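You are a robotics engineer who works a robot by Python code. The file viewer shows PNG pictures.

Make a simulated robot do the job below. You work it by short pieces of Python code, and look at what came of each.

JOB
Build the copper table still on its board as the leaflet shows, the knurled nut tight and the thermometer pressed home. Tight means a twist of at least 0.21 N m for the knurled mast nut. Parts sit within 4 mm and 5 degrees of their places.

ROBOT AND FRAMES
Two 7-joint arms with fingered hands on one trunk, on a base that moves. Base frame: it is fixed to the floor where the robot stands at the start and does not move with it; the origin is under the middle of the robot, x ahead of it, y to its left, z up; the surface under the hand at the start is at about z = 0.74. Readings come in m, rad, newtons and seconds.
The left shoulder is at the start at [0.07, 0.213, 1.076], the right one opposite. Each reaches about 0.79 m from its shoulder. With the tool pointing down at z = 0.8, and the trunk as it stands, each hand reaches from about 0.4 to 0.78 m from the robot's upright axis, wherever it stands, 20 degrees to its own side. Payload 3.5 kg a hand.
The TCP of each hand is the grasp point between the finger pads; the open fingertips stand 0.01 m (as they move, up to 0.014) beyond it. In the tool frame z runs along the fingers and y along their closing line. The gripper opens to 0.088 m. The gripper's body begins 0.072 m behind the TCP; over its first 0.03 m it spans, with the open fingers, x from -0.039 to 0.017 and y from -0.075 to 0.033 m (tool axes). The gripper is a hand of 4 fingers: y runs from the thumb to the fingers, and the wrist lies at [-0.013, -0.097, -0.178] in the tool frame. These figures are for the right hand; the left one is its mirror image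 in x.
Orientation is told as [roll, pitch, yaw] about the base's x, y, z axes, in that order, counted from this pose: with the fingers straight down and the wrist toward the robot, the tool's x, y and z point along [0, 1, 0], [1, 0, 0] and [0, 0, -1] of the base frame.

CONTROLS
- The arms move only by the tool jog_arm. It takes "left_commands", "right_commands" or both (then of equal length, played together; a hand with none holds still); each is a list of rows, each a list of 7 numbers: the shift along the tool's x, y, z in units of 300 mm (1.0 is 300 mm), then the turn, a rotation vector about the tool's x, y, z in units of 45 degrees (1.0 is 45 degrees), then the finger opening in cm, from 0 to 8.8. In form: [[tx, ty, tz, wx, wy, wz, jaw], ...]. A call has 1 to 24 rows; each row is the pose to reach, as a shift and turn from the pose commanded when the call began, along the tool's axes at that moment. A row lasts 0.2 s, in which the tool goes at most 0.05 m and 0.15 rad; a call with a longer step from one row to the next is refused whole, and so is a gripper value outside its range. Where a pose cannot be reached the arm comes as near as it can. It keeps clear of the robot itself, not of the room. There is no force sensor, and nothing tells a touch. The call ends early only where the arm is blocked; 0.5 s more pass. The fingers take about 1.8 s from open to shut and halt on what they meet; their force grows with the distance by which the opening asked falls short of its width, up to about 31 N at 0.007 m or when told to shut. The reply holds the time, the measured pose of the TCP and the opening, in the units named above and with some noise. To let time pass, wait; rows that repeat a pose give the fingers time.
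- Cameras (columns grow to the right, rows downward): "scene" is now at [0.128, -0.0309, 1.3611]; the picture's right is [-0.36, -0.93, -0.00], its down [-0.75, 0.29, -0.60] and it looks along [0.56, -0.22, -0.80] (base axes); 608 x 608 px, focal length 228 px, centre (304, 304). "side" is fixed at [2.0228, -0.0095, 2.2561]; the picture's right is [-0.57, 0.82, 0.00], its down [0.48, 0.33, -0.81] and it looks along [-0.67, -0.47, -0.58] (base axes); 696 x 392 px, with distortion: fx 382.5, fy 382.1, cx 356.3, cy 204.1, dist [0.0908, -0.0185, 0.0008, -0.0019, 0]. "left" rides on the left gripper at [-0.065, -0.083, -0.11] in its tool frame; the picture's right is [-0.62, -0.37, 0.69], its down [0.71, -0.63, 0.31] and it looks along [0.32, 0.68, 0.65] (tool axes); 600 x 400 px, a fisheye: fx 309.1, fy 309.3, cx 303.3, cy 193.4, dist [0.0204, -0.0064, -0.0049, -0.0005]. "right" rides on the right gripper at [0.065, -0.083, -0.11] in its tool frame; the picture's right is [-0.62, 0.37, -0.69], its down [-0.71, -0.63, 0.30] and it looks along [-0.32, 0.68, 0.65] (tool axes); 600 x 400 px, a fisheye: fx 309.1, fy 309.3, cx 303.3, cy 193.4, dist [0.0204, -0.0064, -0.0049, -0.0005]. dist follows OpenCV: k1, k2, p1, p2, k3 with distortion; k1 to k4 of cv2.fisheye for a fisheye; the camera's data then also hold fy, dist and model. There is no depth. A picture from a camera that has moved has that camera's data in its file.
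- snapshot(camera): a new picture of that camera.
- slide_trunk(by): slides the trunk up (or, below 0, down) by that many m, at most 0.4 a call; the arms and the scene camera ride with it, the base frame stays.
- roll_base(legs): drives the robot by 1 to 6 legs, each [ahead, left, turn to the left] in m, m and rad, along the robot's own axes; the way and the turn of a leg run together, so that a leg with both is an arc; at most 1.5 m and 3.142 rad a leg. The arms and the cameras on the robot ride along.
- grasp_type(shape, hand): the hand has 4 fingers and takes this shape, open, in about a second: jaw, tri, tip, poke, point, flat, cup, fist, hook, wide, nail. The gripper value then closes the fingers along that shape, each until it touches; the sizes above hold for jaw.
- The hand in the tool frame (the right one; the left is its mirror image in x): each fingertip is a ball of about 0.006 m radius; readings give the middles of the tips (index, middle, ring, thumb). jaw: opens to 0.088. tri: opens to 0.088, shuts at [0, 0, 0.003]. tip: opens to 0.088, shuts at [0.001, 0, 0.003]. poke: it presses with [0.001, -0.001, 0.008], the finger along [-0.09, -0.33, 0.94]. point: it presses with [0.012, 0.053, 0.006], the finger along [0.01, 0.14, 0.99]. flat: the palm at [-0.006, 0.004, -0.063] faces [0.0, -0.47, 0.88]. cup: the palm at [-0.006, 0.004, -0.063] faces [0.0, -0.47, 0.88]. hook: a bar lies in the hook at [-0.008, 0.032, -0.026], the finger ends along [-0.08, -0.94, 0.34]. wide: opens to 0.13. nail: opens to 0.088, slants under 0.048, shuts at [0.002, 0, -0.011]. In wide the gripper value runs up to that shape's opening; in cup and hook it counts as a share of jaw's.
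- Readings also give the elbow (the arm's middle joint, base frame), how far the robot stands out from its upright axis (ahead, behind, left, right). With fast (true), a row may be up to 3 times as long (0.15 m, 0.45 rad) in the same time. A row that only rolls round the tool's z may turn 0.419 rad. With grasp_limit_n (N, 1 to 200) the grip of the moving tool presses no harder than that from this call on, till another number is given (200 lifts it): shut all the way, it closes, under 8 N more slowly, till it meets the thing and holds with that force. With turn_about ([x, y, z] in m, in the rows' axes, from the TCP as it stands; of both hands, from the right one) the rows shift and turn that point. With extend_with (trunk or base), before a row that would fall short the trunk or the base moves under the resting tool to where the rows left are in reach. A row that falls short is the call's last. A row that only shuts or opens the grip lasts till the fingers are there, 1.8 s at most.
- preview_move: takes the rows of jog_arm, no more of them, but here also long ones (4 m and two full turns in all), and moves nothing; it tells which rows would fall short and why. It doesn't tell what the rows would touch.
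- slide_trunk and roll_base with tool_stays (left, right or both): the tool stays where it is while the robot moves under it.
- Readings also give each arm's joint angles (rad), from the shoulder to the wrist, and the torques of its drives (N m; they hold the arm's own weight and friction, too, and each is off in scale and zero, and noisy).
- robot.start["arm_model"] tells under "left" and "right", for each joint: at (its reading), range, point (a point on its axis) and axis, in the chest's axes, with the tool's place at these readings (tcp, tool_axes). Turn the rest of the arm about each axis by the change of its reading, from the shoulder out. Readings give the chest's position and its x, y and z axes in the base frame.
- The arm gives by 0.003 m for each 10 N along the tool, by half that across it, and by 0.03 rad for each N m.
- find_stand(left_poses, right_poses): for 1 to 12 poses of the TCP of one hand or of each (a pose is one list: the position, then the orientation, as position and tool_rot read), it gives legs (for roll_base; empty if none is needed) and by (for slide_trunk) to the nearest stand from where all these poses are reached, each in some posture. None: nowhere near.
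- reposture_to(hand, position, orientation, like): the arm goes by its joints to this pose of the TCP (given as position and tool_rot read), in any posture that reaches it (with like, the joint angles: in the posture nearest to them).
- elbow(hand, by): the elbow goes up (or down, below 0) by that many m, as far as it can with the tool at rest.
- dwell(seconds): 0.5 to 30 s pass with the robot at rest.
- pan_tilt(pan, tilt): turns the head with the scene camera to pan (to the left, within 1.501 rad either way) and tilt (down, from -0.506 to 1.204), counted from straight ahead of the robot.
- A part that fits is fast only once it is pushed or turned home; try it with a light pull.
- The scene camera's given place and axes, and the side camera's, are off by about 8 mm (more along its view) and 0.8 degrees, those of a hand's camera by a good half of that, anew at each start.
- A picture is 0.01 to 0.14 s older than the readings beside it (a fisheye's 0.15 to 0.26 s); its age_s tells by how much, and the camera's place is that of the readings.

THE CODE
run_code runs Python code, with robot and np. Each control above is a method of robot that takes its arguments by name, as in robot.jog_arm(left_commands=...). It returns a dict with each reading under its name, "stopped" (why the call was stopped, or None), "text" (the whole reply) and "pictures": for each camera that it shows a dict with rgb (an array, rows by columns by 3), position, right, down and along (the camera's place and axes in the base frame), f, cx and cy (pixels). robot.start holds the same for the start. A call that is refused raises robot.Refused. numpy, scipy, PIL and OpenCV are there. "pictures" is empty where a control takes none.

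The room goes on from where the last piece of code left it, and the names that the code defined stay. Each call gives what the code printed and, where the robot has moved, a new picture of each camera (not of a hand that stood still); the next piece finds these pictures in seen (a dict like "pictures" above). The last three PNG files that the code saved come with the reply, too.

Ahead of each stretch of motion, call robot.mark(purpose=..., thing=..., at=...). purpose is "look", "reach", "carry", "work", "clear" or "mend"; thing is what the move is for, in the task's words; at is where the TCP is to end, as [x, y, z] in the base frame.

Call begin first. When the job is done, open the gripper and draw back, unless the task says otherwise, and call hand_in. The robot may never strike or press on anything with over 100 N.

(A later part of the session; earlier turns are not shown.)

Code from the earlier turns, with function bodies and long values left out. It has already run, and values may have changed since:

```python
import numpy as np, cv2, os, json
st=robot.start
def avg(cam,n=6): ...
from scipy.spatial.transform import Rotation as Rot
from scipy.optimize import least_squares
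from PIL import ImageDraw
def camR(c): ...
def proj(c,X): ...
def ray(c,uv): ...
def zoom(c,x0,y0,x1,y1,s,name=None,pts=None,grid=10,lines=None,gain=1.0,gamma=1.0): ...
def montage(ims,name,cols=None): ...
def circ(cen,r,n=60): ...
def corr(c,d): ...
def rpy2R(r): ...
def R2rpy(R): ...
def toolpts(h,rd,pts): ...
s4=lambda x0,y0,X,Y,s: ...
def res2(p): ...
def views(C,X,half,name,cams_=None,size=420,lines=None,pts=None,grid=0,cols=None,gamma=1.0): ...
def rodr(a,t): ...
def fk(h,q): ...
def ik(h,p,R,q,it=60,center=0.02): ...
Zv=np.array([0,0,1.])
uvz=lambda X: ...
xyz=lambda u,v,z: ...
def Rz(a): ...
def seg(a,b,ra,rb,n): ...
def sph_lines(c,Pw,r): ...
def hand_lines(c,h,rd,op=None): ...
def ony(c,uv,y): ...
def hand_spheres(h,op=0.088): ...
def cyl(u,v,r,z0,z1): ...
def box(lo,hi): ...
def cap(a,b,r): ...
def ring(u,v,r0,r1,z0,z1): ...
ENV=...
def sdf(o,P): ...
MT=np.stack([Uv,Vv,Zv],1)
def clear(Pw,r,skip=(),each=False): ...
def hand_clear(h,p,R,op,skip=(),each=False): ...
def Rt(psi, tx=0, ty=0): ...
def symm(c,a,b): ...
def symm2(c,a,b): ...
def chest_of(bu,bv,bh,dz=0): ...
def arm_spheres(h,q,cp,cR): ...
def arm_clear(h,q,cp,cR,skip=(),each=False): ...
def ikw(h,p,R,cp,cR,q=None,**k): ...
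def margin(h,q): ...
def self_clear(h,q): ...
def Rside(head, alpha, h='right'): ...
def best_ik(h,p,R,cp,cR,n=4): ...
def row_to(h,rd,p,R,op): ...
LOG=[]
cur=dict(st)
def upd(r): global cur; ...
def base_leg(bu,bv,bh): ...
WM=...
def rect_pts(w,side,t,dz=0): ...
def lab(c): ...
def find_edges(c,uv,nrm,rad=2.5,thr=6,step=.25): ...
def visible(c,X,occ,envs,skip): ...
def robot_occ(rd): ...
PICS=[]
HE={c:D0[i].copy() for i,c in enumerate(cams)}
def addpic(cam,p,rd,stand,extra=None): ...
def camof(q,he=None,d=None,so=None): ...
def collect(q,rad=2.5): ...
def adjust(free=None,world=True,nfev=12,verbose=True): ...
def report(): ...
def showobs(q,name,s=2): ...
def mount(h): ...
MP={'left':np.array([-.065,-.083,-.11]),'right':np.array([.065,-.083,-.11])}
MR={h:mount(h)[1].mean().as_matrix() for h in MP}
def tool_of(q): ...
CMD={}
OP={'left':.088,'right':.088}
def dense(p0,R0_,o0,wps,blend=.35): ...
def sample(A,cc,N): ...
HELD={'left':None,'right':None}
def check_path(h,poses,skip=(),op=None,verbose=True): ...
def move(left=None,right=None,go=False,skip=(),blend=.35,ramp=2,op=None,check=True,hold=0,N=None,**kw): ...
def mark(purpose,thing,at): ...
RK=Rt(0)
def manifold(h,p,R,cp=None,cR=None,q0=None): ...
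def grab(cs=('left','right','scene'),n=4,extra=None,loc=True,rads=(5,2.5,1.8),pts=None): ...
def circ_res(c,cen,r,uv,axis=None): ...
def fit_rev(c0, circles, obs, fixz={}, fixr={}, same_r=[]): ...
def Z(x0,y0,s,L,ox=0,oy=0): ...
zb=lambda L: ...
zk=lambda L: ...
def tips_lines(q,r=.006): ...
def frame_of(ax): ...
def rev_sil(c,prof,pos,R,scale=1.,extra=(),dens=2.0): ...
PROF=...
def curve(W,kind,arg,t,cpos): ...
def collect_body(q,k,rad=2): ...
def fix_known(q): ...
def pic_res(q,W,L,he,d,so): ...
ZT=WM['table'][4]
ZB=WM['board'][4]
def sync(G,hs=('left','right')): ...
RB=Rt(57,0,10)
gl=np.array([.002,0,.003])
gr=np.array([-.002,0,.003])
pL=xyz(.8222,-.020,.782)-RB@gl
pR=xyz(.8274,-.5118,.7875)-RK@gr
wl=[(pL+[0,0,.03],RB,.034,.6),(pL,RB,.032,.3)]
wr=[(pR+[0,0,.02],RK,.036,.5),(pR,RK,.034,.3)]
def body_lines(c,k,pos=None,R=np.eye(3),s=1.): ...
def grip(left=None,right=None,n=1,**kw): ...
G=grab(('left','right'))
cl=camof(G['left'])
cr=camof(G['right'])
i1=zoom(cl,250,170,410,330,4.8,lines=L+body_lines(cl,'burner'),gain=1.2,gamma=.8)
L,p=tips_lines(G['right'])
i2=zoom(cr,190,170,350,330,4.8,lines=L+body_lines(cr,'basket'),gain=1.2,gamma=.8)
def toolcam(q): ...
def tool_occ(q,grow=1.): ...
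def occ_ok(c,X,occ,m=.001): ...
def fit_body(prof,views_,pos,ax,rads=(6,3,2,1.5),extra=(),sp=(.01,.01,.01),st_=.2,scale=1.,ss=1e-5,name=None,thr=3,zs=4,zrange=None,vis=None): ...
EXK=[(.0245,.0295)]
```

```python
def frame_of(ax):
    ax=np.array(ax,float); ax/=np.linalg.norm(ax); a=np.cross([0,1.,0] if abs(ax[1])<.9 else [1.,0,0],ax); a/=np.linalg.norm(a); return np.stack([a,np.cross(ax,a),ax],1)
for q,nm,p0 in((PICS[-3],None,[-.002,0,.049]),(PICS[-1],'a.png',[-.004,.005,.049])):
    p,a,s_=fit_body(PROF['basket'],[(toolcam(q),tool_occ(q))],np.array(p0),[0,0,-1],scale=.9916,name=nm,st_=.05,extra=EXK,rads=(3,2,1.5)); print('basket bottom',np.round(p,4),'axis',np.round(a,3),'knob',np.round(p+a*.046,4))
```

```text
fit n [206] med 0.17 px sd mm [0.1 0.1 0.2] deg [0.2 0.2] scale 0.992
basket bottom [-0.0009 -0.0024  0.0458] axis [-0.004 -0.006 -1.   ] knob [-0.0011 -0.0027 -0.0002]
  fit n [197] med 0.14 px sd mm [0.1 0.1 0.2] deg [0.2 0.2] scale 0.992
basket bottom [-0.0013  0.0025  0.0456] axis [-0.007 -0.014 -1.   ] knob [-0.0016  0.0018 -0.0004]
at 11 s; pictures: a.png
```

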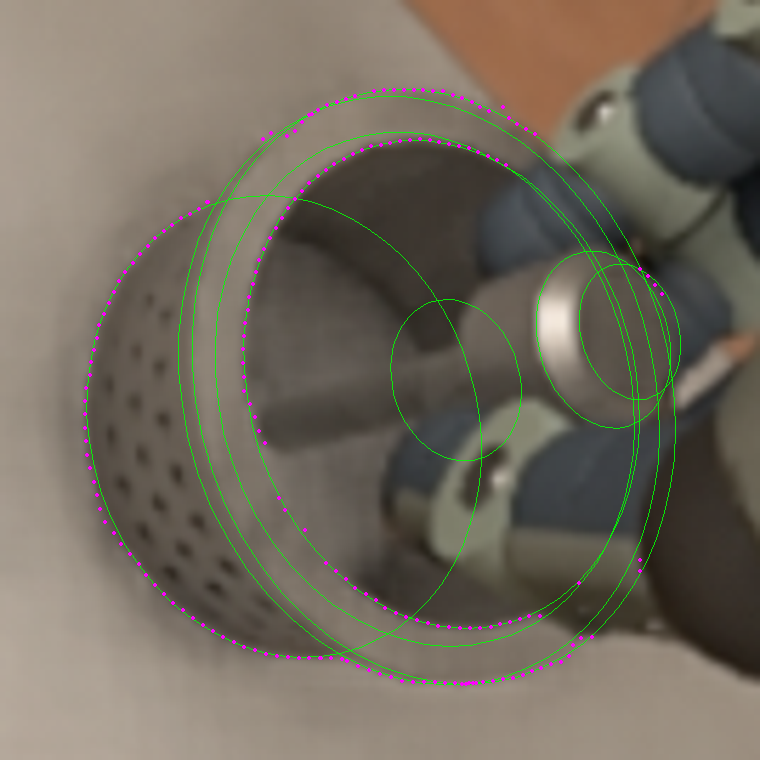

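```python
def body_spheres(prof,pos,ax):
    F=frame_of(ax); S=[]
    for (r0,z0),(r1,z1) in zip(prof[:-1],prof[1:]):
        n=max(1,int(np.hypot(r1-r0,z1-z0)/.012))
        for t in np.linspace(0,1,n+1):
            r,z=r0+(r1-r0)*t,z0+(z1-z0)*t
            for a in np.linspace(0,2*np.pi,max(3,int(r*500)),endpoint=False): S.append(np.r_[pos+F@[r*np.cos(a),r*np.sin(a),z],0.])
    return np.array(S)
INH={'left':(np.array([-.0057,-.0001,.0451]),np.array([.176,-.002,-.984])),'right':(np.array([-.0013,.0025,.0456]),np.array([0,0,-1.]))}
HELD['left']=body_spheres(PROF['burner'],*INH['left']); HELD['right']=body_spheres(PROF['basket'],*INH['right'])
ENV.pop('burner'); ENV.pop('basket')
def base_now():
    cp=np.array(cur['chest position']); cR=np.array(cur['chest axes']).T; return cp,np.arctan2(cR[1,0],cR[0,0])
def check_roll(target,poses,dz=0,n=12):
    cp,a0=base_now(); leg=base_leg(*target); res={}
    for h,(p,R) in poses.items():
        q,e=ikw(h,p,R,cp,Rz(a0),np.array(cur[h+'_joint angles'])); w=[]
        for s_ in np.linspace(0,1,n):
            th=leg[2]*s_; V=np.eye(2)*s_ if abs(leg[2])<1e-4 else np.array([[np.sin(th),-(1-np.cos(th))],[1-np.cos(th),np.sin(th)]])/leg[2]
            c2=cp+Rz(a0)@np.r_[V@leg[:2],0]+[0,0,dz]; p2=c2+Rz(th)@(p-cp); R2=Rz(th)@R
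            w+=[hand_clear(h,p2,R2,.03)+('hand',round(s_,2)),arm_clear(h,q,c2,Rz(a0+th))+('arm',round(s_,2))]
            if HELD[h] is not None: w.append(clear(p2+HELD[h][:,:3]@R2.T,HELD[h][:,3])+('held',round(s_,2)))
        print(h,'roll min',[ (round(float(x[0]),3),)+x[1:] for x in sorted(w)[:2]],'ends at',np.round(uvz(p2),3),'ik',round(e,4))
HOME=(.02,-.17,0)
pl_=xyz(.745,-.075,1.03); Rl_=Rt(5,0,10); pr_=xyz(.66,-.49,.96); Rr_=Rt(0)
wl=[(CMD['left'][0]+[0,0,.03],RB,0,.5),(xyz(.822,-.025,.95),RB,0),(xyz(.80,-.04,1.02),Rt(40,0,10),0),(pl_,Rl_,0)]
wr=[(CMD['right'][0]+[0,0,.03],RK,0,.5),(xyz(.80,-.51,.90),RK,0),(pr_,Rr_,0)]
PO=move(wl,wr,op=.012,skip=['table'])
check_roll(HOME,{'left':(pl_,Rl_),'right':(pr_,Rr_)})
```

```text
left 13 rows; hand (0.032, 'coil', 0) arm (0.04, 'coil', 0) held (0.037, 'rack', 0) ikerr 0.0000 margin 0.18 [ 2.78  0.24  0.51  1.91  0.93 -0.29  0.01]
right 13 rows; hand (0.108, 'head', 0) arm (0.12, 'head', 0) held (0.072, 'head', 9) ikerr 0.0000 margin 0.20 [ 2.69 -0.12 -0.23  1.95 -0.42 -0.11 -0.17]
preview: every row is in reach
left roll min [(0.05, 'coil', 'held', np.float64(0.0)), (0.05, 'coil', 'held', np.float64(0.18))] ends at [0.527 0.058 1.03 ] ik 0.0
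right roll min [(0.076, 'cooler', 'held', np.float64(1.0)), (0.077, 'head', 'held', np.float64(0.0))] ends at [ 0.554 -0.365  0.96 ] ik 0.0
at 11 s; pictures: scene, side
```

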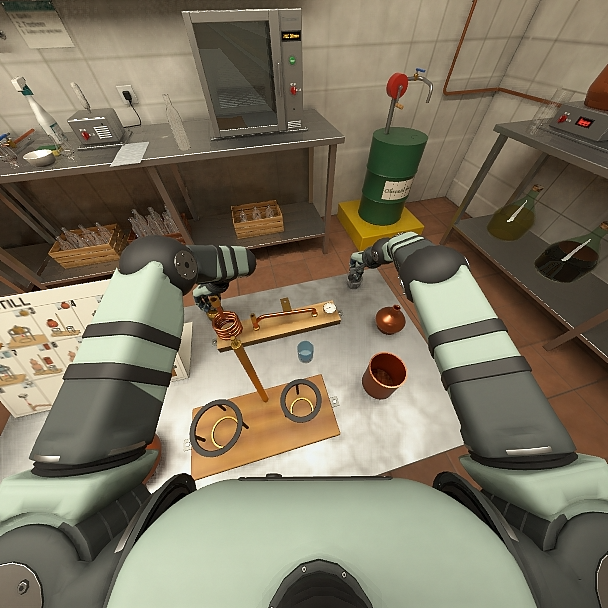

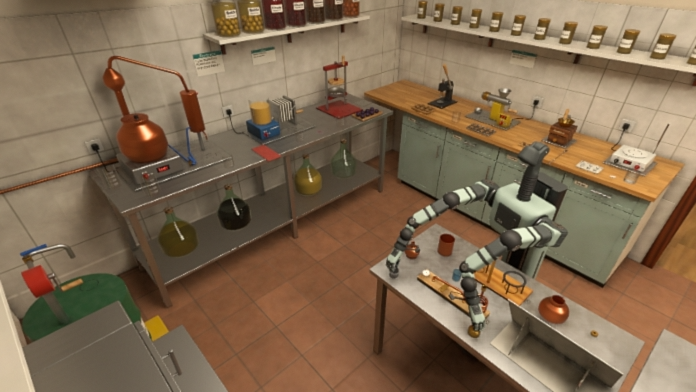

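```python
def inhand(h,k,scale=1.,extra=(),name=None,st_=.08,rads=(4,2,1.5),q=None,**kw):
    q=q or {'cam':h,'raw':avg(h,3),'rd':dict(cur)}; lab(q['raw'])
    p,a,s_=fit_body(PROF[k],[(toolcam(q),tool_occ(q))],*INH[h],scale=scale,name=name,st_=st_,extra=extra,rads=rads,**kw)
    d=np.linalg.norm(p-INH[h][0]); print(' ',k,'in hand',np.round(p,4),np.round(a,3),'moved %.1f mm'%(d*1000),'w',cur[h+'_gripper_width']); INH[h]=(p,a); return d
mark('carry','burner',xyz(.4604,-.0347,.80))
r=move([(CMD['left'][0]+[0,0,.02],RB,0,.4)],[(CMD['right'][0]+[0,0,.02],RK,0,.4)],go=True,check=False)
d1=inhand('left','burner',1.004,name='a.png'); d2=inhand('right','basket',.9916,EXK)
if d1<.003 and d2<.003:
    r=move(wl[1:],wr[1:],go=True,op=.012,skip=['table'])
    inhand('left','burner',1.004,name='a.png'); inhand('right','basket',.9916,EXK); print(r['left_elbow'],r['left_joint angles'],r['right_joint angles'])
```

```text
left at [ 0.8243 -0.0214  0.8046] read-cmd mm [ 0.2 -1.4  2.3] mrad [-0.  2.  1.] w 0.0009 t 12.1
right at [ 0.8274 -0.5098  0.8105] read-cmd mm [ 0.3 -3.1 -1.9] mrad [1. 2. 3.] w 0.0027 t 12.1
NOTE ["left joints allow a turn about the tool's z of: [2.967, -0.349]", "right joints allow a turn about the tool's z of: [1.222, -0.349]"]
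  fit n [28] med 0.39 px sd mm [0.4 0.5 0.5] deg [1.7 1.7] scale 1.004
  burner in hand [-0.0064 -0.0023  0.0414] [ 0.152  0.001 -0.988] moved 4.3 mm w 0.0009
  fit n [93] med 0.42 px sd mm [0.2 0.2 0.4] deg [0.3 0.3] scale 0.992
  basket in hand [-0.0007  0.0021  0.0435] [-0.002 -0.022 -1.   ] moved 2.2 mm w 0.0027
at 12 s; pictures: scene, right, left, side, a.png
```

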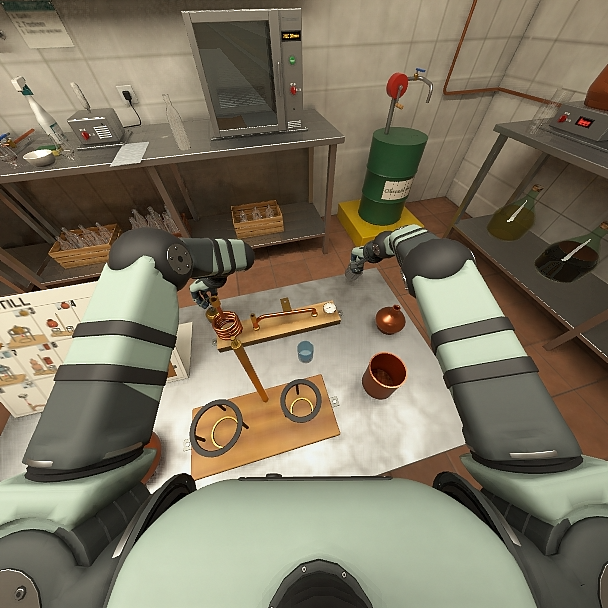

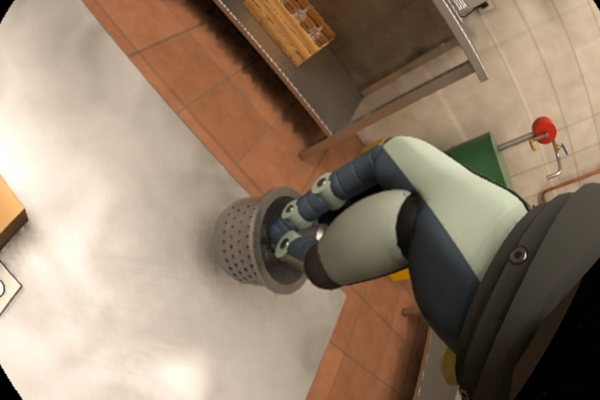

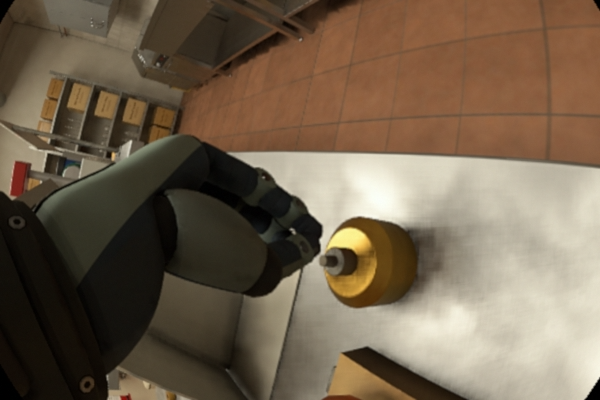

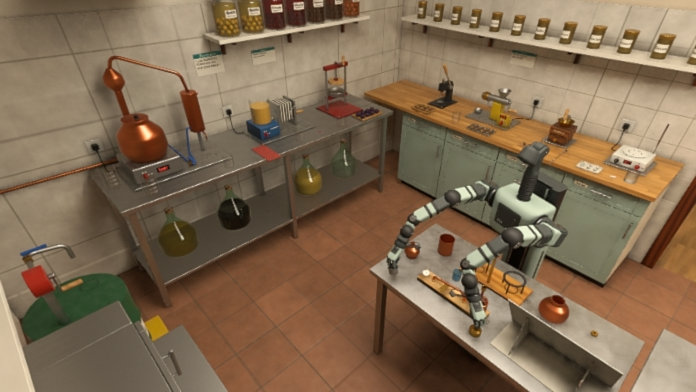

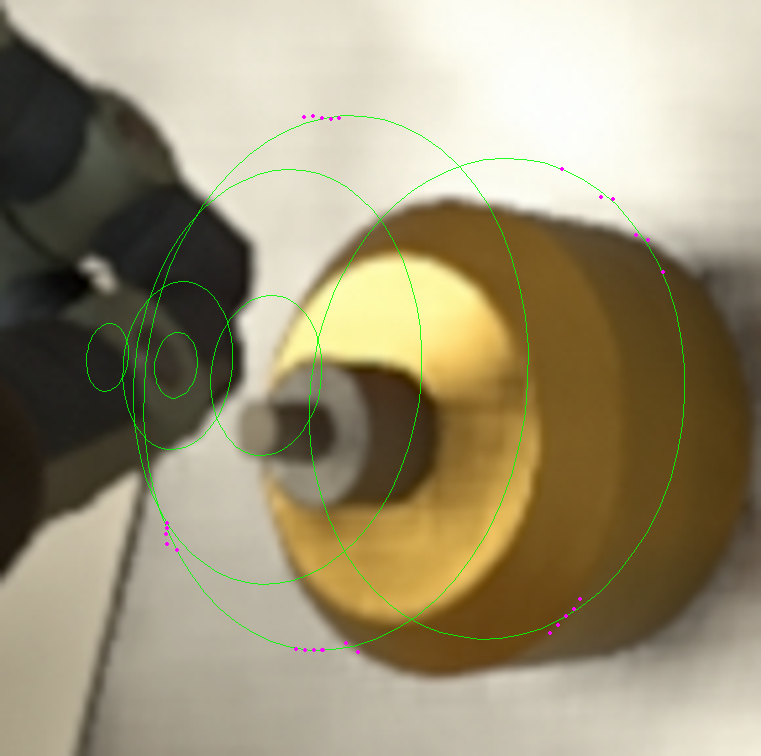

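```python
G=grab(('left','right','scene'))
cl=camof(G['left']); cr=camof(G['right'])
p,a,s_=fit_body(PROF['burner'],[(toolcam(G['left']),tool_occ(G['left']))],RB.T@(xyz(.8222,-.02,ZT)-CMD['left'][0]-[0,0,.002]),RB.T@Zv,scale=1.004,name='a.png',st_=.02,extra=[(.0199,.0324)])
print('burner in tool',p,a,'world',uvz(tool_of(G['left'])[0]+tool_of(G['left'])[1]@p), uvz(tool_of(G['left'])[0]),uvz(CMD['left'][0]))
print(cur['left_fingertips'],cur['right_fingertips'])
L,p=tips_lines(G['right']); zoom(cr,200,170,360,310,7,'b.png',lines=L,gain=1.2,gamma=.8)
```

```text
[(28, 0.08), (21, 0.19), (332, 0.07)]
{'left': [0.7, 0.7, -1.1, 0.1, 0.3, 0.1], 'right': [0.5, -0.6, -0.7, 0.3, 0.2, -0.7], 'scene': [-0.0, -0.1, 0.1, 0.0, 0.2, 0.0]}
  fit n [118] med 0.57 px sd mm [0.2 0.2 0.3] deg [0.3 0.4] scale 1.004
burner in tool [-0.00734967 -0.00290251  0.06366927] [ 0.1010818   0.06341071 -0.99285525] world [ 0.81928523 -0.02172906  0.74221522] [ 0.82419239 -0.02135029  0.80618392] [ 0.82428876 -0.02135646  0.80460713]
[[-0.0044, 0.006, 0.003], [0.0088, 0.005, 0.0027], [0.0232, 0.0031, -0.0002], [0.0001, -0.0054, 0.002]] [[0.0071, -0.0004, 0.0008], [-0.009, 0.0032, 0.0019], [-0.0234, -0.0012, 0.0009], [0.0016, 0.0001, -0.0029]]
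at 12 s; pictures: a.png, b.png
```

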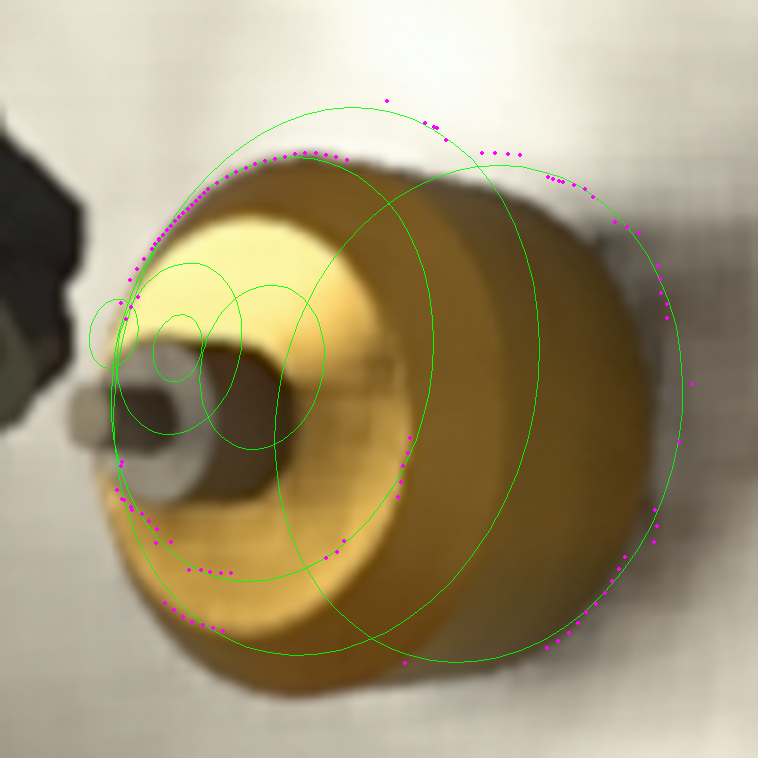

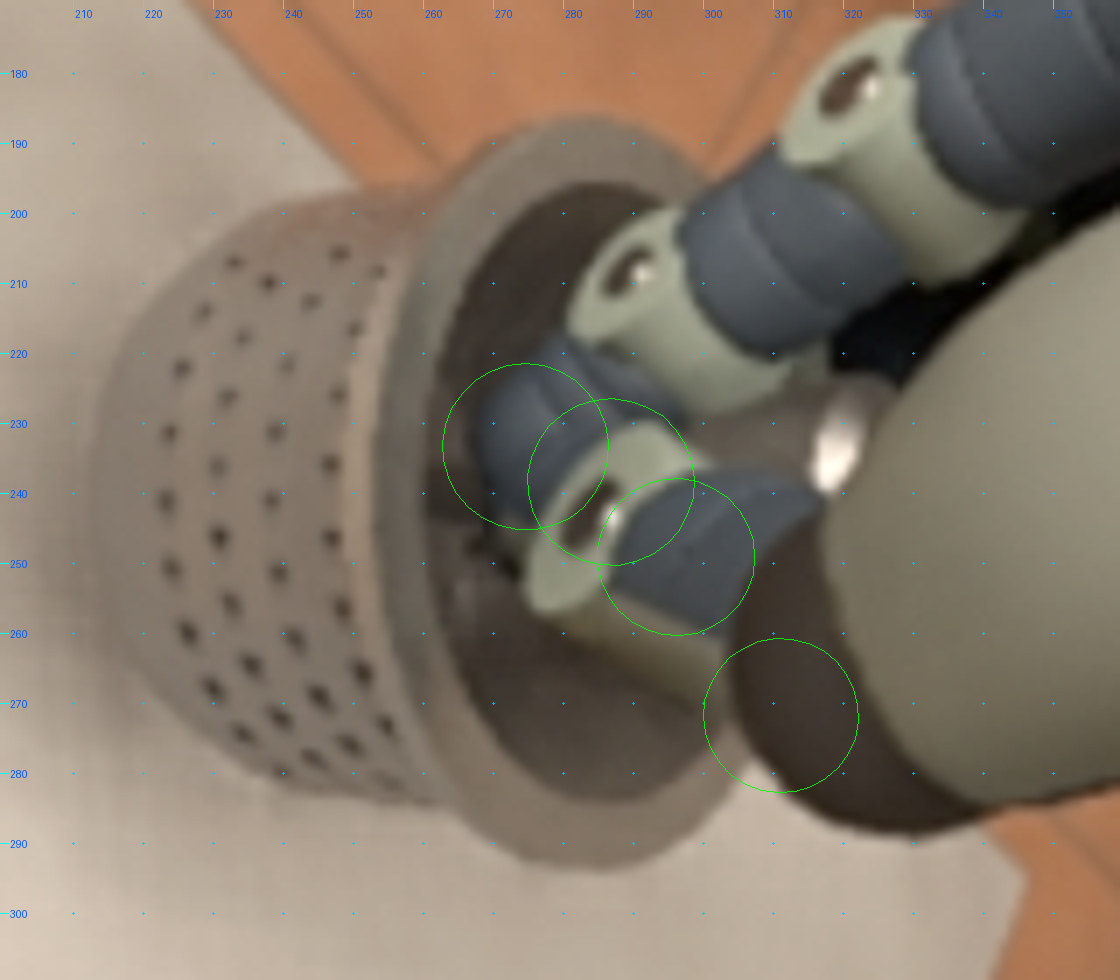

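```python
def onx(c,uv,x):
    d=ray(c,uv)[0]; return c['position']+d*(x-c['position'][0])/d[0]
qg=PICS[-5]; print(qg['cam'],qg['rd']['left_gripper_width']); tc=toolcam(qg)
for nm,uv,x in [('dip',(295,198),-.0105),('pip',(265.2,174.8),-.0125),('thumb ip',(317.3,266.5),-.006),('thumb mcp',(272,279),-.002)]: print(nm,np.round(onx(tc,uv,x),4))
tc=toolcam(PICS[5])
for nm,uv,x in [('open dip',(273.5,166.5),-.0105),('pip',(251,158),-.0125),('thumb ip',(339,310.5),-.006)]: print(nm,np.round(onx(tc,uv,x),4))
zoom(toolcam(qg),170,130,350,320,6,'c.png',gain=1.5,gamma=.7,lines=sph_lines(toolcam(qg),hand_spheres('left',.01)[:37,:3],hand_spheres('left',.01)[:37,3]))
p,a,s_=fit_body(PROF['burner'],[(toolcam(G['left']),tool_occ(G['left']))],np.array([-.0045,-.003,.0665]),RB.T@Zv,scale=1.004,name='a.png',st_=.01,rads=(5,3,2,1.5))
pt,Rt_=tool_of(G['left']); print('burner in tool',p,a,'world',uvz(pt+Rt_@p))
p,a,s_=fit_body(PROF['basket'],[(toolcam(G['right']),tool_occ(G['right']))],np.array([.002,.008,.035]),[-.13,-.17,-1],scale=.9916,name='b.png',st_=.2,extra=EXK,rads=(10,7,5,3,2,1.5)); print(p,a,p+a*.046,np.degrees(np.arccos(-a[2])))
```

```text
left 0.0101
dip [-0.0105  0.0207 -0.0076]
pip [-0.0125  0.0269 -0.0265]
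thumb ip [-0.006  -0.0208 -0.0119]
thumb mcp [-0.002  -0.0281 -0.0368]
open dip [-0.0105  0.0462 -0.0115]
pip [-0.0125  0.0382 -0.0315]
thumb ip [-0.006  -0.0429 -0.0131]
  fit n [146] med 0.17 px sd mm [0.1 0.1 0.2] deg [0.4 0.4] scale 1.004
burner in tool [-0.0037088  -0.0023973   0.06494941] [ 1.72630646e-01 -5.59039481e-04 -9.84986471e-01] world [ 0.816358   -0.01924048  0.74159213]
  fit n [134] med 0.28 px sd mm [0.1 0.2 0.2] deg [0.2 0.2] scale 0.992
[0.00311644 0.0078843  0.03499068] [-0.22193112 -0.07095611 -0.97247715] [-0.00709239  0.00462032 -0.00974327] 13.473656608638537
at 12 s; pictures: c.png, a.png, b.png
```

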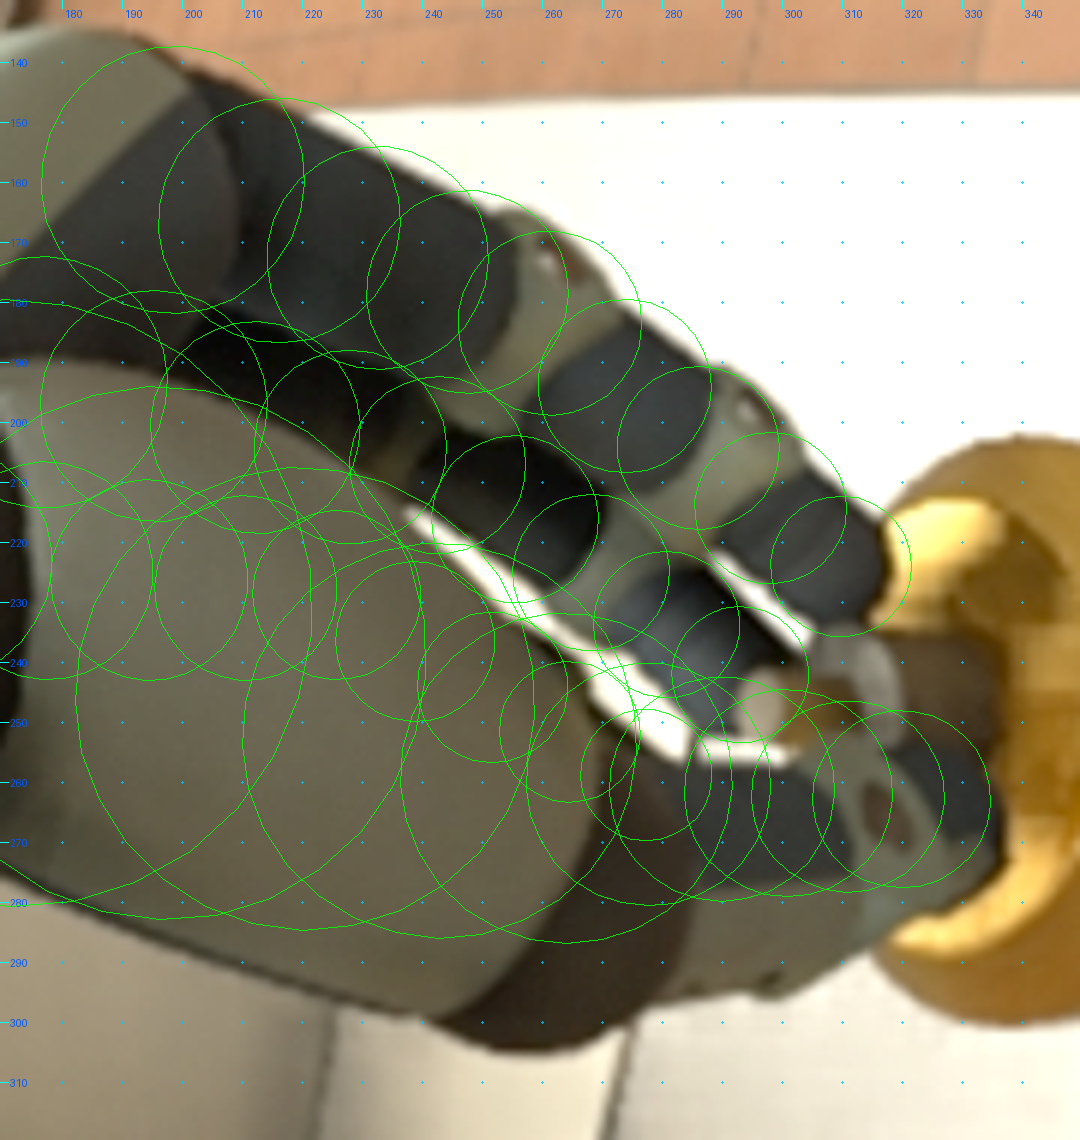

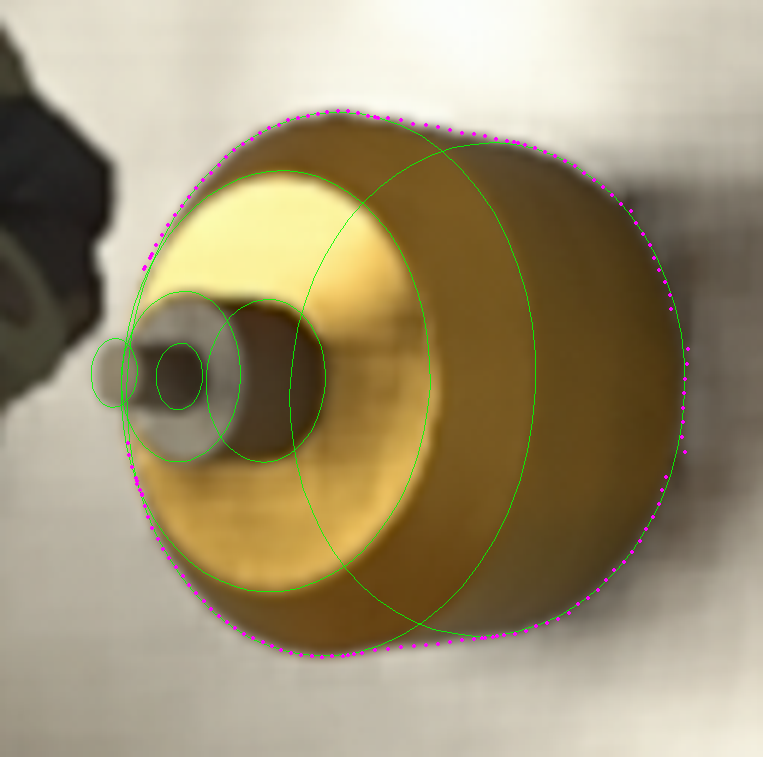

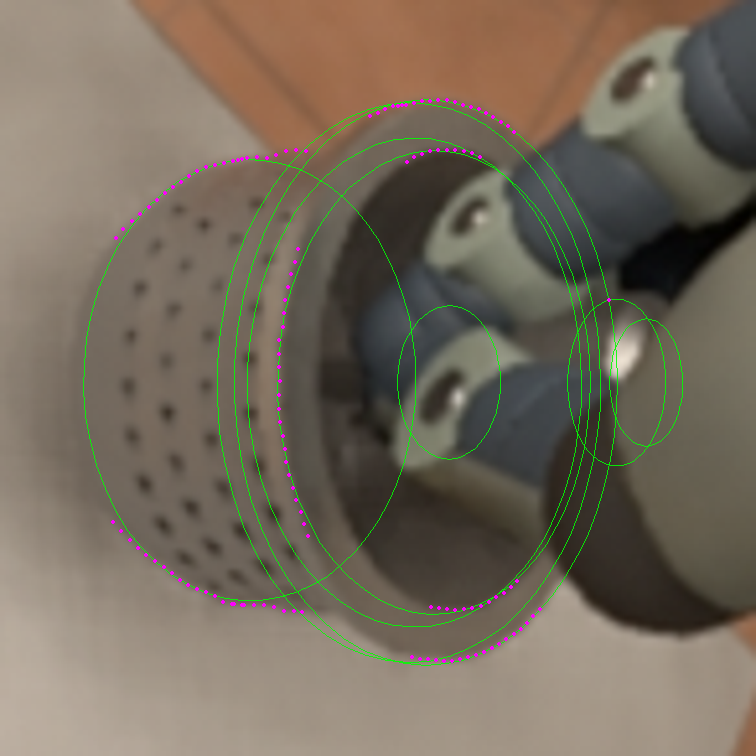

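```python
def hand_spheres(h,op=0.088):
    S=[]; w=op/2+.006; f=op/0.088
    for x0,x1 in [(0.005,0.008),(-0.009,-0.010),(-0.023,-0.028)]:
        K=(x1,0.019,-0.062); Pp=(x0*.55+x1*.45,0.0255+0.013*f,-0.026-0.0055*f); Dp=(x0,0.0175+.029*f,-.007-.0045*f); T=(x0,w,0.003)
        S+=seg(K,Pp,.0085,.007,6)+seg(Pp,Dp,.007,.0062,4)[1:]+seg(Dp,T,.0062,.006,3)[1:]
    B=(0.0,-0.014,-0.072); M=(0.002,-0.0245-0.011*f,-0.039); I_=(0.001,-.018-.025*f,-.012); T=(0,-w,0.002)
    S+=seg(B,M,.016,.0095,5)+seg(M,I_,.008,.007,5)[1:]+seg(I_,T,.007,.0062,3)[1:]
    for x in (-0.024,-0.01,0.004): S+=seg((x,0.016,-0.068),(x,-0.03,-0.1),.013,.02,4)
    S+=seg((-.013,-.048,-.113),(-.013,-.097,-.178),.033,.036,5)
    ca=np.array([-0.32,0.68,0.65]); c0=np.array([0.065,-0.083,-0.11])
    S+=seg(c0-ca*.006,c0-ca*.014,.016,.017,2)+seg((0.015,-.056,-.116),c0-ca*.012,.009,.009,5)
    S=np.array(S)
    if h=='left': S[:,0]*=-1
    return S
INH['right']=(p,a); HELD['right']=body_spheres(PROF['basket'],p,a); HELD['left']=None
sync(G,['left'])
PB=xyz(.8164,-.0192,.7797)
for psi,ty in((60,5),(64,4),(68,3),(70,0),(74,0)):
    R=Rt(psi,0,ty); print(psi,ty,hand_clear('left',PB-R@gl,R,.03,each=True))
for ty in(0,4,8,12):
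    R=Rt(0,0,ty); print('ring',ty,hand_clear('left',xyz(.4604,-.0347,ZB+.0385)-R@gl,R,.012,each=True),hand_clear('left',xyz(.4604,-.0347,ZB+.0385)-R@gl,R,.02,each=True))
RB=Rt(68,0,3); pL=PB-RB@gl
wl=[(pL+[0,0,.022],RB,.03),(pL,RB,.03,.25)]
PO=move(wl,skip=['table'])
```

```text
sync left [-0.1  0.   1.6] [-0.  2.  3.]
60 5 {'table': np.float64(0.029), 'coil': np.float64(0.017)}
64 4 {'table': np.float64(0.029), 'coil': np.float64(0.02)}
68 3 {'table': np.float64(0.029), 'coil': np.float64(0.022)}
70 0 {'table': np.float64(0.03), 'coil': np.float64(0.017)}
74 0 {'table': np.float64(0.03), 'coil': np.float64(0.022)}
ring 0 {'board': np.float64(0.03), 'ringL': np.float64(-0.001)} {'board': np.float64(0.03), 'ringL': np.float64(-0.002)}
ring 4 {'board': np.float64(0.03), 'ringL': np.float64(0.0)} {'board': np.float64(0.03), 'ringL': np.float64(-0.001)}
ring 8 {'board': np.float64(0.029), 'ringL': np.float64(0.002)} {'board': np.float64(0.029), 'ringL': np.float64(0.001)}
ring 12 {'board': np.float64(0.029), 'ringL': np.float64(0.003)} {'board': np.float64(0.029), 'ringL': np.float64(0.002)}
left 7 rows; hand (0.022, 'coil', 5) arm (0.029, 'coil', 6) held (9.0,) ikerr 0.0000 margin 0.36 [ 1.91  0.04  0.31  1.22  1.09 -0.4   0.89]
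preview: every row is in reach
at 12 s; pictures: scene, side
```

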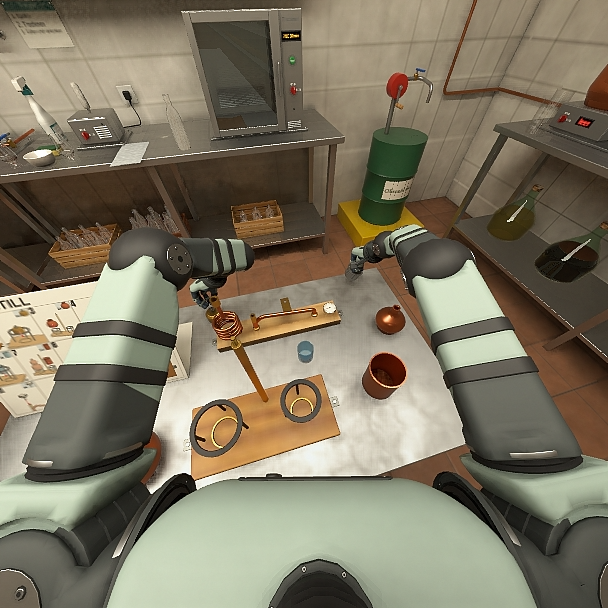

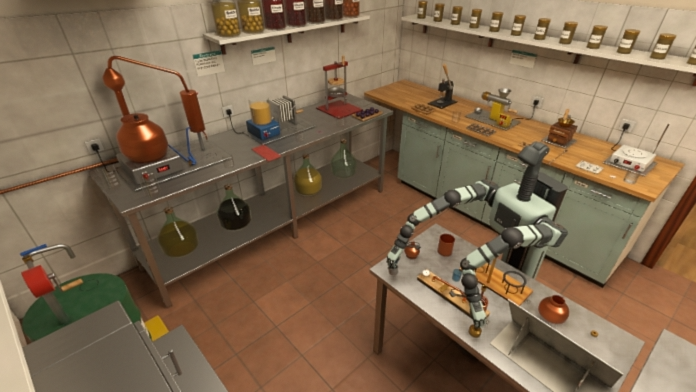

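```python
mark('mend','burner',pL)
r=move(wl,go=True,skip=['table'])
INH['left']=(RB.T@(xyz(.8164,-.0192,ZT)-pL),RB.T@Zv)
inhand('left','burner',1.004,name='a.png',st_=.01)
p,a=INH['left']; print('tip heights over burner base',(np.array(cur['left_fingertips'])-p)@a,'collar axis at tips',p+a*.0385)
```

```text
left 7 rows; hand (0.022, 'coil', 5) arm (0.029, 'coil', 6) held (9.0,) ikerr 0.0000 margin 0.36 [ 1.91  0.04  0.31  1.22  1.09 -0.4   0.89]
left at [ 0.8184 -0.02    0.7826] read-cmd mm [ 0.3 -2.4  1.3] mrad [-6. -1. -3.] w 0.0282 t 13.8
NOTE ["left joints allow a turn about the tool's z of: [3.316, -0.349]"]
  fit n [139] med 0.21 px sd mm [0.1 0.1 0.2] deg [0.2 0.2] scale 1.004
  burner in hand [0.0009 0.0002 0.0452] [ 0.047 -0.008 -0.999] moved 4.1 mm w 0.0282
tip heights over burner base [0.04247151 0.0424363  0.04641381 0.04195823] collar axis at tips [ 0.00270118 -0.00010102  0.00673421]
at 14 s; pictures: scene, left, side, a.png
```

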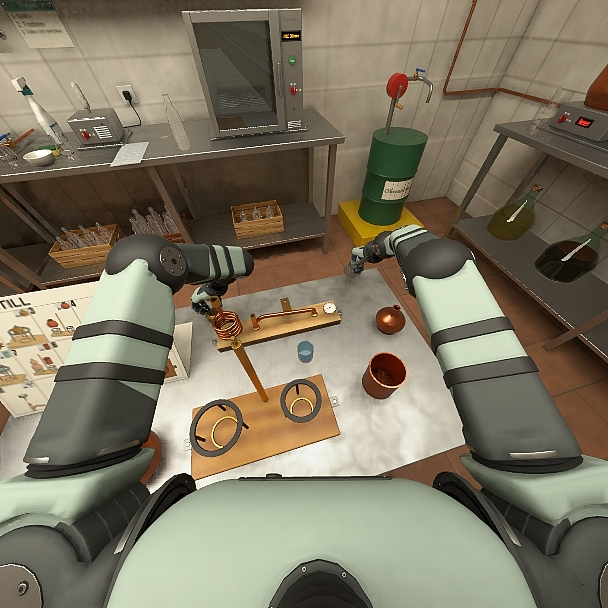

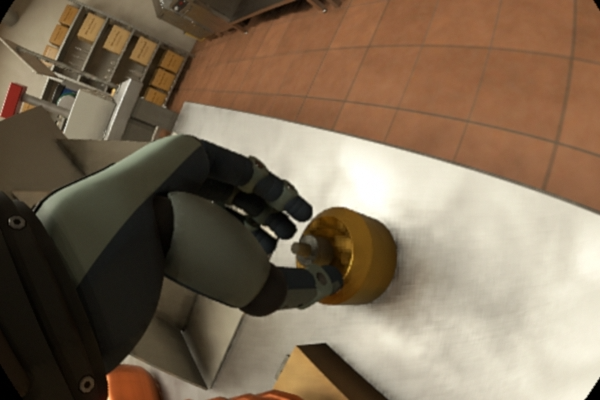

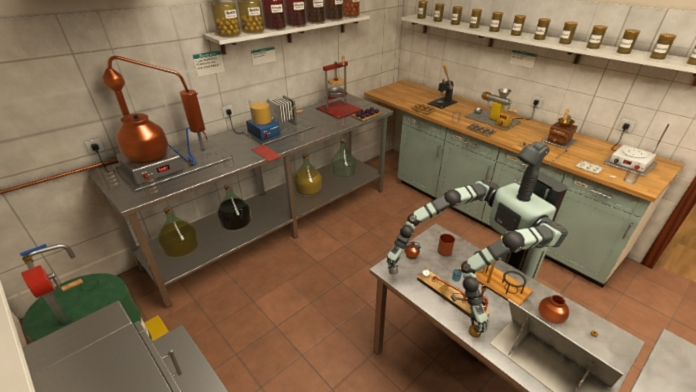

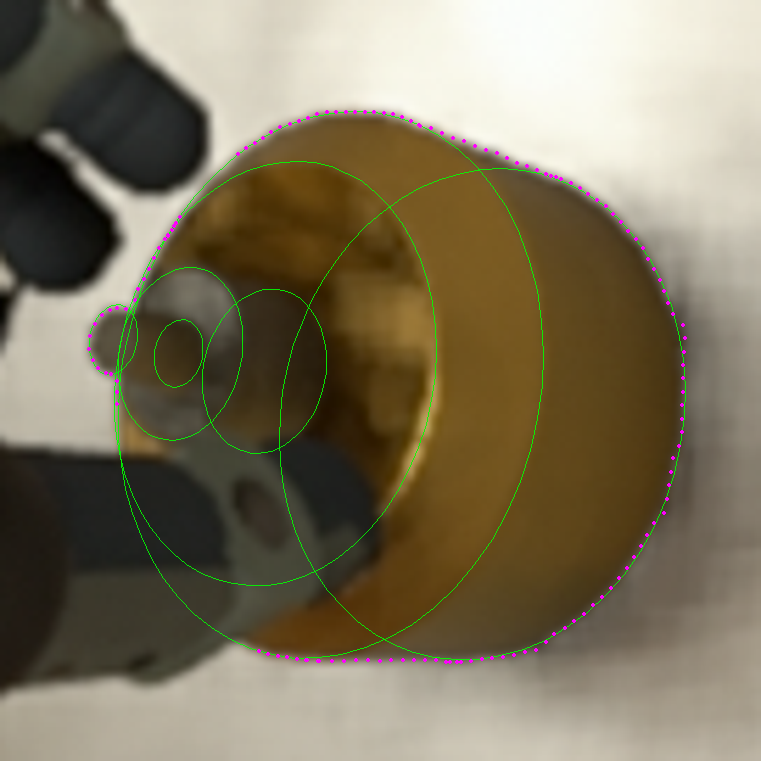

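```python
for l in LOG[2:]: print(l['t'],l['left_position'],l['left_joint torques'],l['left_joint angles'],l['chest position'])
G=grab(('left',)); print(uvz(tool_of(G['left'])[0]),uvz(CMD['left'][0]))
print(cur['left_fingertips'])
L,p=tips_lines(G['left']); zoom(camof(G['left']),250,170,410,330,6,'a.png',lines=L,gain=1.6,gamma=.7)
for q in PICS[7:]:
    if q['cam']=='left':
        h='left'; R=camR(q['raw'])@MR[h].T; p=q['raw']['position']-R@MP[h]; print(np.round(uvz(p),4),np.round(uvz(np.array(q['rd']['left_position'])),4),np.round(uvz(tool_of(q)[0]),4))
```

```text
7.7 [0.7993, -0.1868, 0.878] [16.0, -0.34, -0.52, -5.07, 0.74, 0.06, 0.11] [2.093, -0.052, 0.223, 1.194, 1.143, -0.602, 0.459] [0.1612, -0.206, 1.0751]
9.5 [0.8022, -0.1864, 0.787] [16.96, -0.85, 0.05, -4.25, 0.77, 0.08, 0.1] [1.913, 0.003, 0.271, 1.187, 1.059, -0.419, 0.665] [0.1615, -0.2062, 1.075]
11.0 [0.8026, -0.1866, 0.7873] [16.78, -0.67, 0.07, -4.07, 0.75, 0.07, 0.18] [1.911, 0.002, 0.271, 1.185, 1.059, -0.421, 0.663] [0.1615, -0.2062, 1.075]
12.1 [0.8034, -0.1867, 0.8069] [16.75, -1.14, 0.33, -4.13, 0.85, 0.16, 0.19] [1.963, 0.005, 0.272, 1.21, 1.073, -0.442, 0.646] [0.1619, -0.2066, 1.0748]
13.8 [0.7978, -0.1852, 0.7839] [16.07, -0.5, 0.53, -4.26, 0.71, 0.14, 0.15] [1.922, 0.052, 0.337, 1.236, 1.1, -0.375, 0.885] [0.1616, -0.2064, 1.0748]
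[(46, 0.06)]
{'left': [-0.1, -0.3, -1.8, 0.3, -0.1, 0.0]}
[ 0.81919067 -0.02005463  0.78613755] [ 0.8183974  -0.020007    0.78259122]
[[-0.0057, 0.0216, 0.0022], [0.0084, 0.0211, 0.0029], [0.0229, 0.0208, -0.0004], [0.0, -0.0205, 0.0033]]
[ 0.8209 -0.0239  0.878 ] [ 0.8205 -0.0237  0.878 ] [ 0.8208 -0.0225  0.8775]
[ 0.8225 -0.0235  0.7858] [ 0.8233 -0.0227  0.787 ] [ 0.8236 -0.0219  0.7864]
[ 0.8229 -0.0238  0.7861] [ 0.8237 -0.0228  0.7873] [ 0.8243 -0.0218  0.7867]
[ 0.8242 -0.0221  0.8062] [ 0.8245 -0.0228  0.8069] [ 0.8242 -0.0214  0.8062]
[ 0.8179 -0.0211  0.7843] [ 0.8187 -0.0224  0.7839] [ 0.8192 -0.0201  0.7861]
at 14 s; pictures: a.png
```

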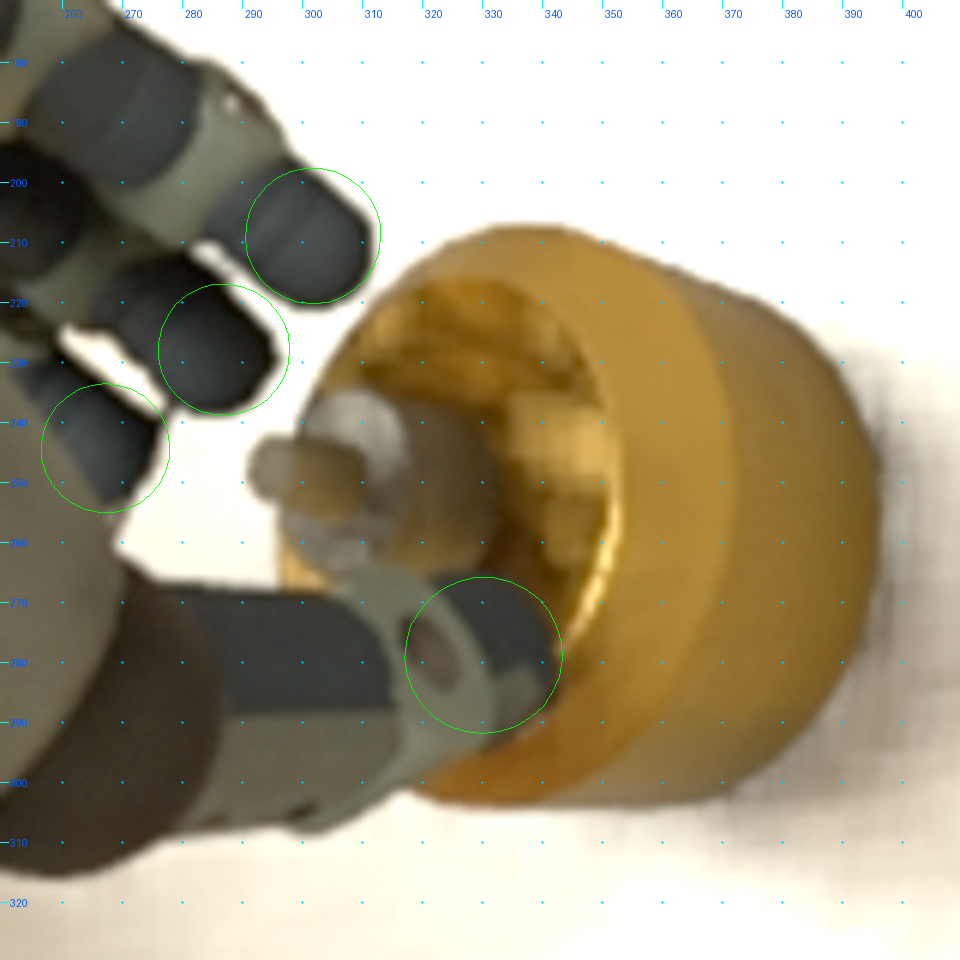

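```python
def nudge(h,d,n=2,o=None,**kw):
    p,R=CMD[h]; return move(**{h:[(p+np.array(d),R,OP[h] if o is None else o)]},go=True,check=False,N=n,**kw)
r=nudge('left',[0,0,-.0045]); print(r['left_joint torques'])
INH['left']=(INH['left'][0]-[0,0,.004],INH['left'][1]); inhand('left','burner',1.004,st_=.01)
p,a=INH['left']; th=(np.array(cur['left_fingertips'])-p)@a; print('tip heights',th)
if max(th[0],th[1],th[3])<.0402:
    r=grip(0,grasp_limit_n=14,n=2); inhand('left','burner',1.004,name='a.png'); p,a=INH['left']; print('tip heights',(np.array(cur['left_fingertips'])-p)@a)
```

```text
left at [ 0.8184 -0.02    0.7781] read-cmd mm [ 1.  -1.9  2. ] mrad [-3. -2. -2.] w 0.0289 t 14.4
NOTE ["left joints allow a turn about the tool's z of: [3.316, -0.349]"]
[14.72, -1.25, 0.82, -3.42, 0.36, -0.06, 0.16]
  fit n [124] med 0.21 px sd mm [0.1 0.1 0.2] deg [0.3 0.2] scale 1.004
  burner in hand [0.0008 0.0002 0.0414] [ 0.037 -0.01  -0.999] moved 0.2 mm w 0.0289
tip heights [0.03871265 0.03854133 0.04237997 0.03870394]
left w 0.0261 [[-0.0053, 0.0192, 0.0037], [0.009, 0.0219, 0.0028], [0.0233, 0.015, -0.0001], [-0.0002, -0.019, 0.0034]] [ 0.6 -0.9  4.2] t 15.1
[]
  fit n [121] med 0.16 px sd mm [0.1 0.1 0.2] deg [0.3 0.3] scale 1.004
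  burner in hand [0.0013 0.0003 0.0395] [ 0.033 -0.014 -0.999] moved 2.0 mm w 0.0261
tip heights [0.035245   0.03657717 0.04004499 0.0362578 ]
at 15 s; pictures: scene, side, a.png
```

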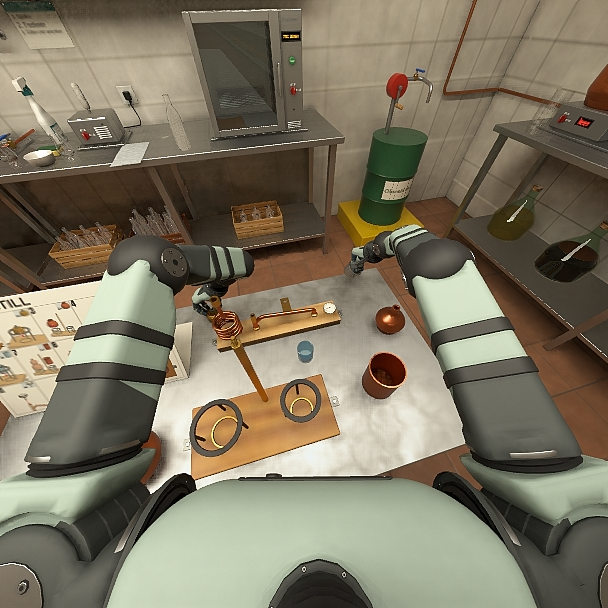

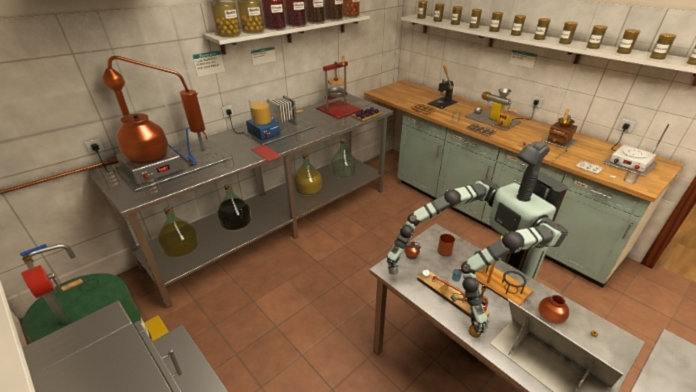

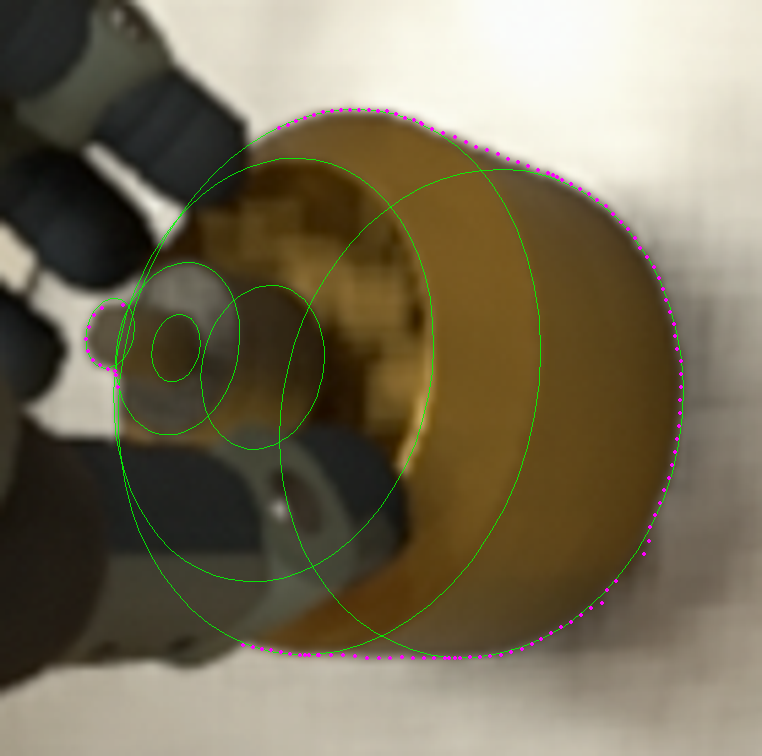

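```python
print(cur['left_joint torques'],cur['left_joint angles'],cur['chest position'])
G=grab(('left',)); print(uvz(tool_of(G['left'])[0]),uvz(CMD['left'][0]))
pt,Rt_=tool_of(G['left']); print('burner base world',uvz(pt+Rt_@INH['left'][0]))
p,R=CMD['left']; OP['left']=.027
r=move([(p+[0,0,.0005],R,.031),(p+[0,0,.002],R,.031)],go=True,check=False,N=2); print(r['left_joint torques'])
INH['left']=(INH['left'][0]+[0,0,.0035],INH['left'][1]); inhand('left','burner',1.004,st_=.01)
p,a=INH['left']; th=(np.array(cur['left_fingertips'])-p)@a; print('tip heights',th,p+a*.04)
```

```text
[14.55, -0.79, 0.65, -3.55, 0.38, -0.23, 0.07] [1.913, 0.052, 0.337, 1.23, 1.098, -0.372, 0.887] [0.1616, -0.2072, 1.0756]
[(40, 0.1)]
{'left': [1.5, 0.6, -1.5, 1.0, 0.5, 0.6]}
[ 0.81918967 -0.02049307  0.78097699] [ 0.8183974  -0.020007    0.77809122]
burner base world [ 0.81628882 -0.01906712  0.74163433]
left at [ 0.8184 -0.02    0.7801] read-cmd mm [ 0.6 -1.8  2.4] mrad [-3. -1. -4.] w 0.0296 t 16.0
NOTE ["left joints allow a turn about the tool's z of: [3.316, -0.349]"]
[15.13, -1.18, 0.64, -3.25, 0.64, -0.24, 0.12]
  fit n [118] med 0.19 px sd mm [0.1 0.1 0.2] deg [0.3 0.2] scale 1.004
  burner in hand [0.0014 0.0005 0.04  ] [ 0.031 -0.014 -0.999] moved 2.9 mm w 0.0296
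tip heights [0.03678153 0.0363316  0.0401837  0.0371034 ] [ 2.63878922e-03 -6.02681833e-05  5.09749745e-05]
at 16 s; pictures: scene, left, side
```

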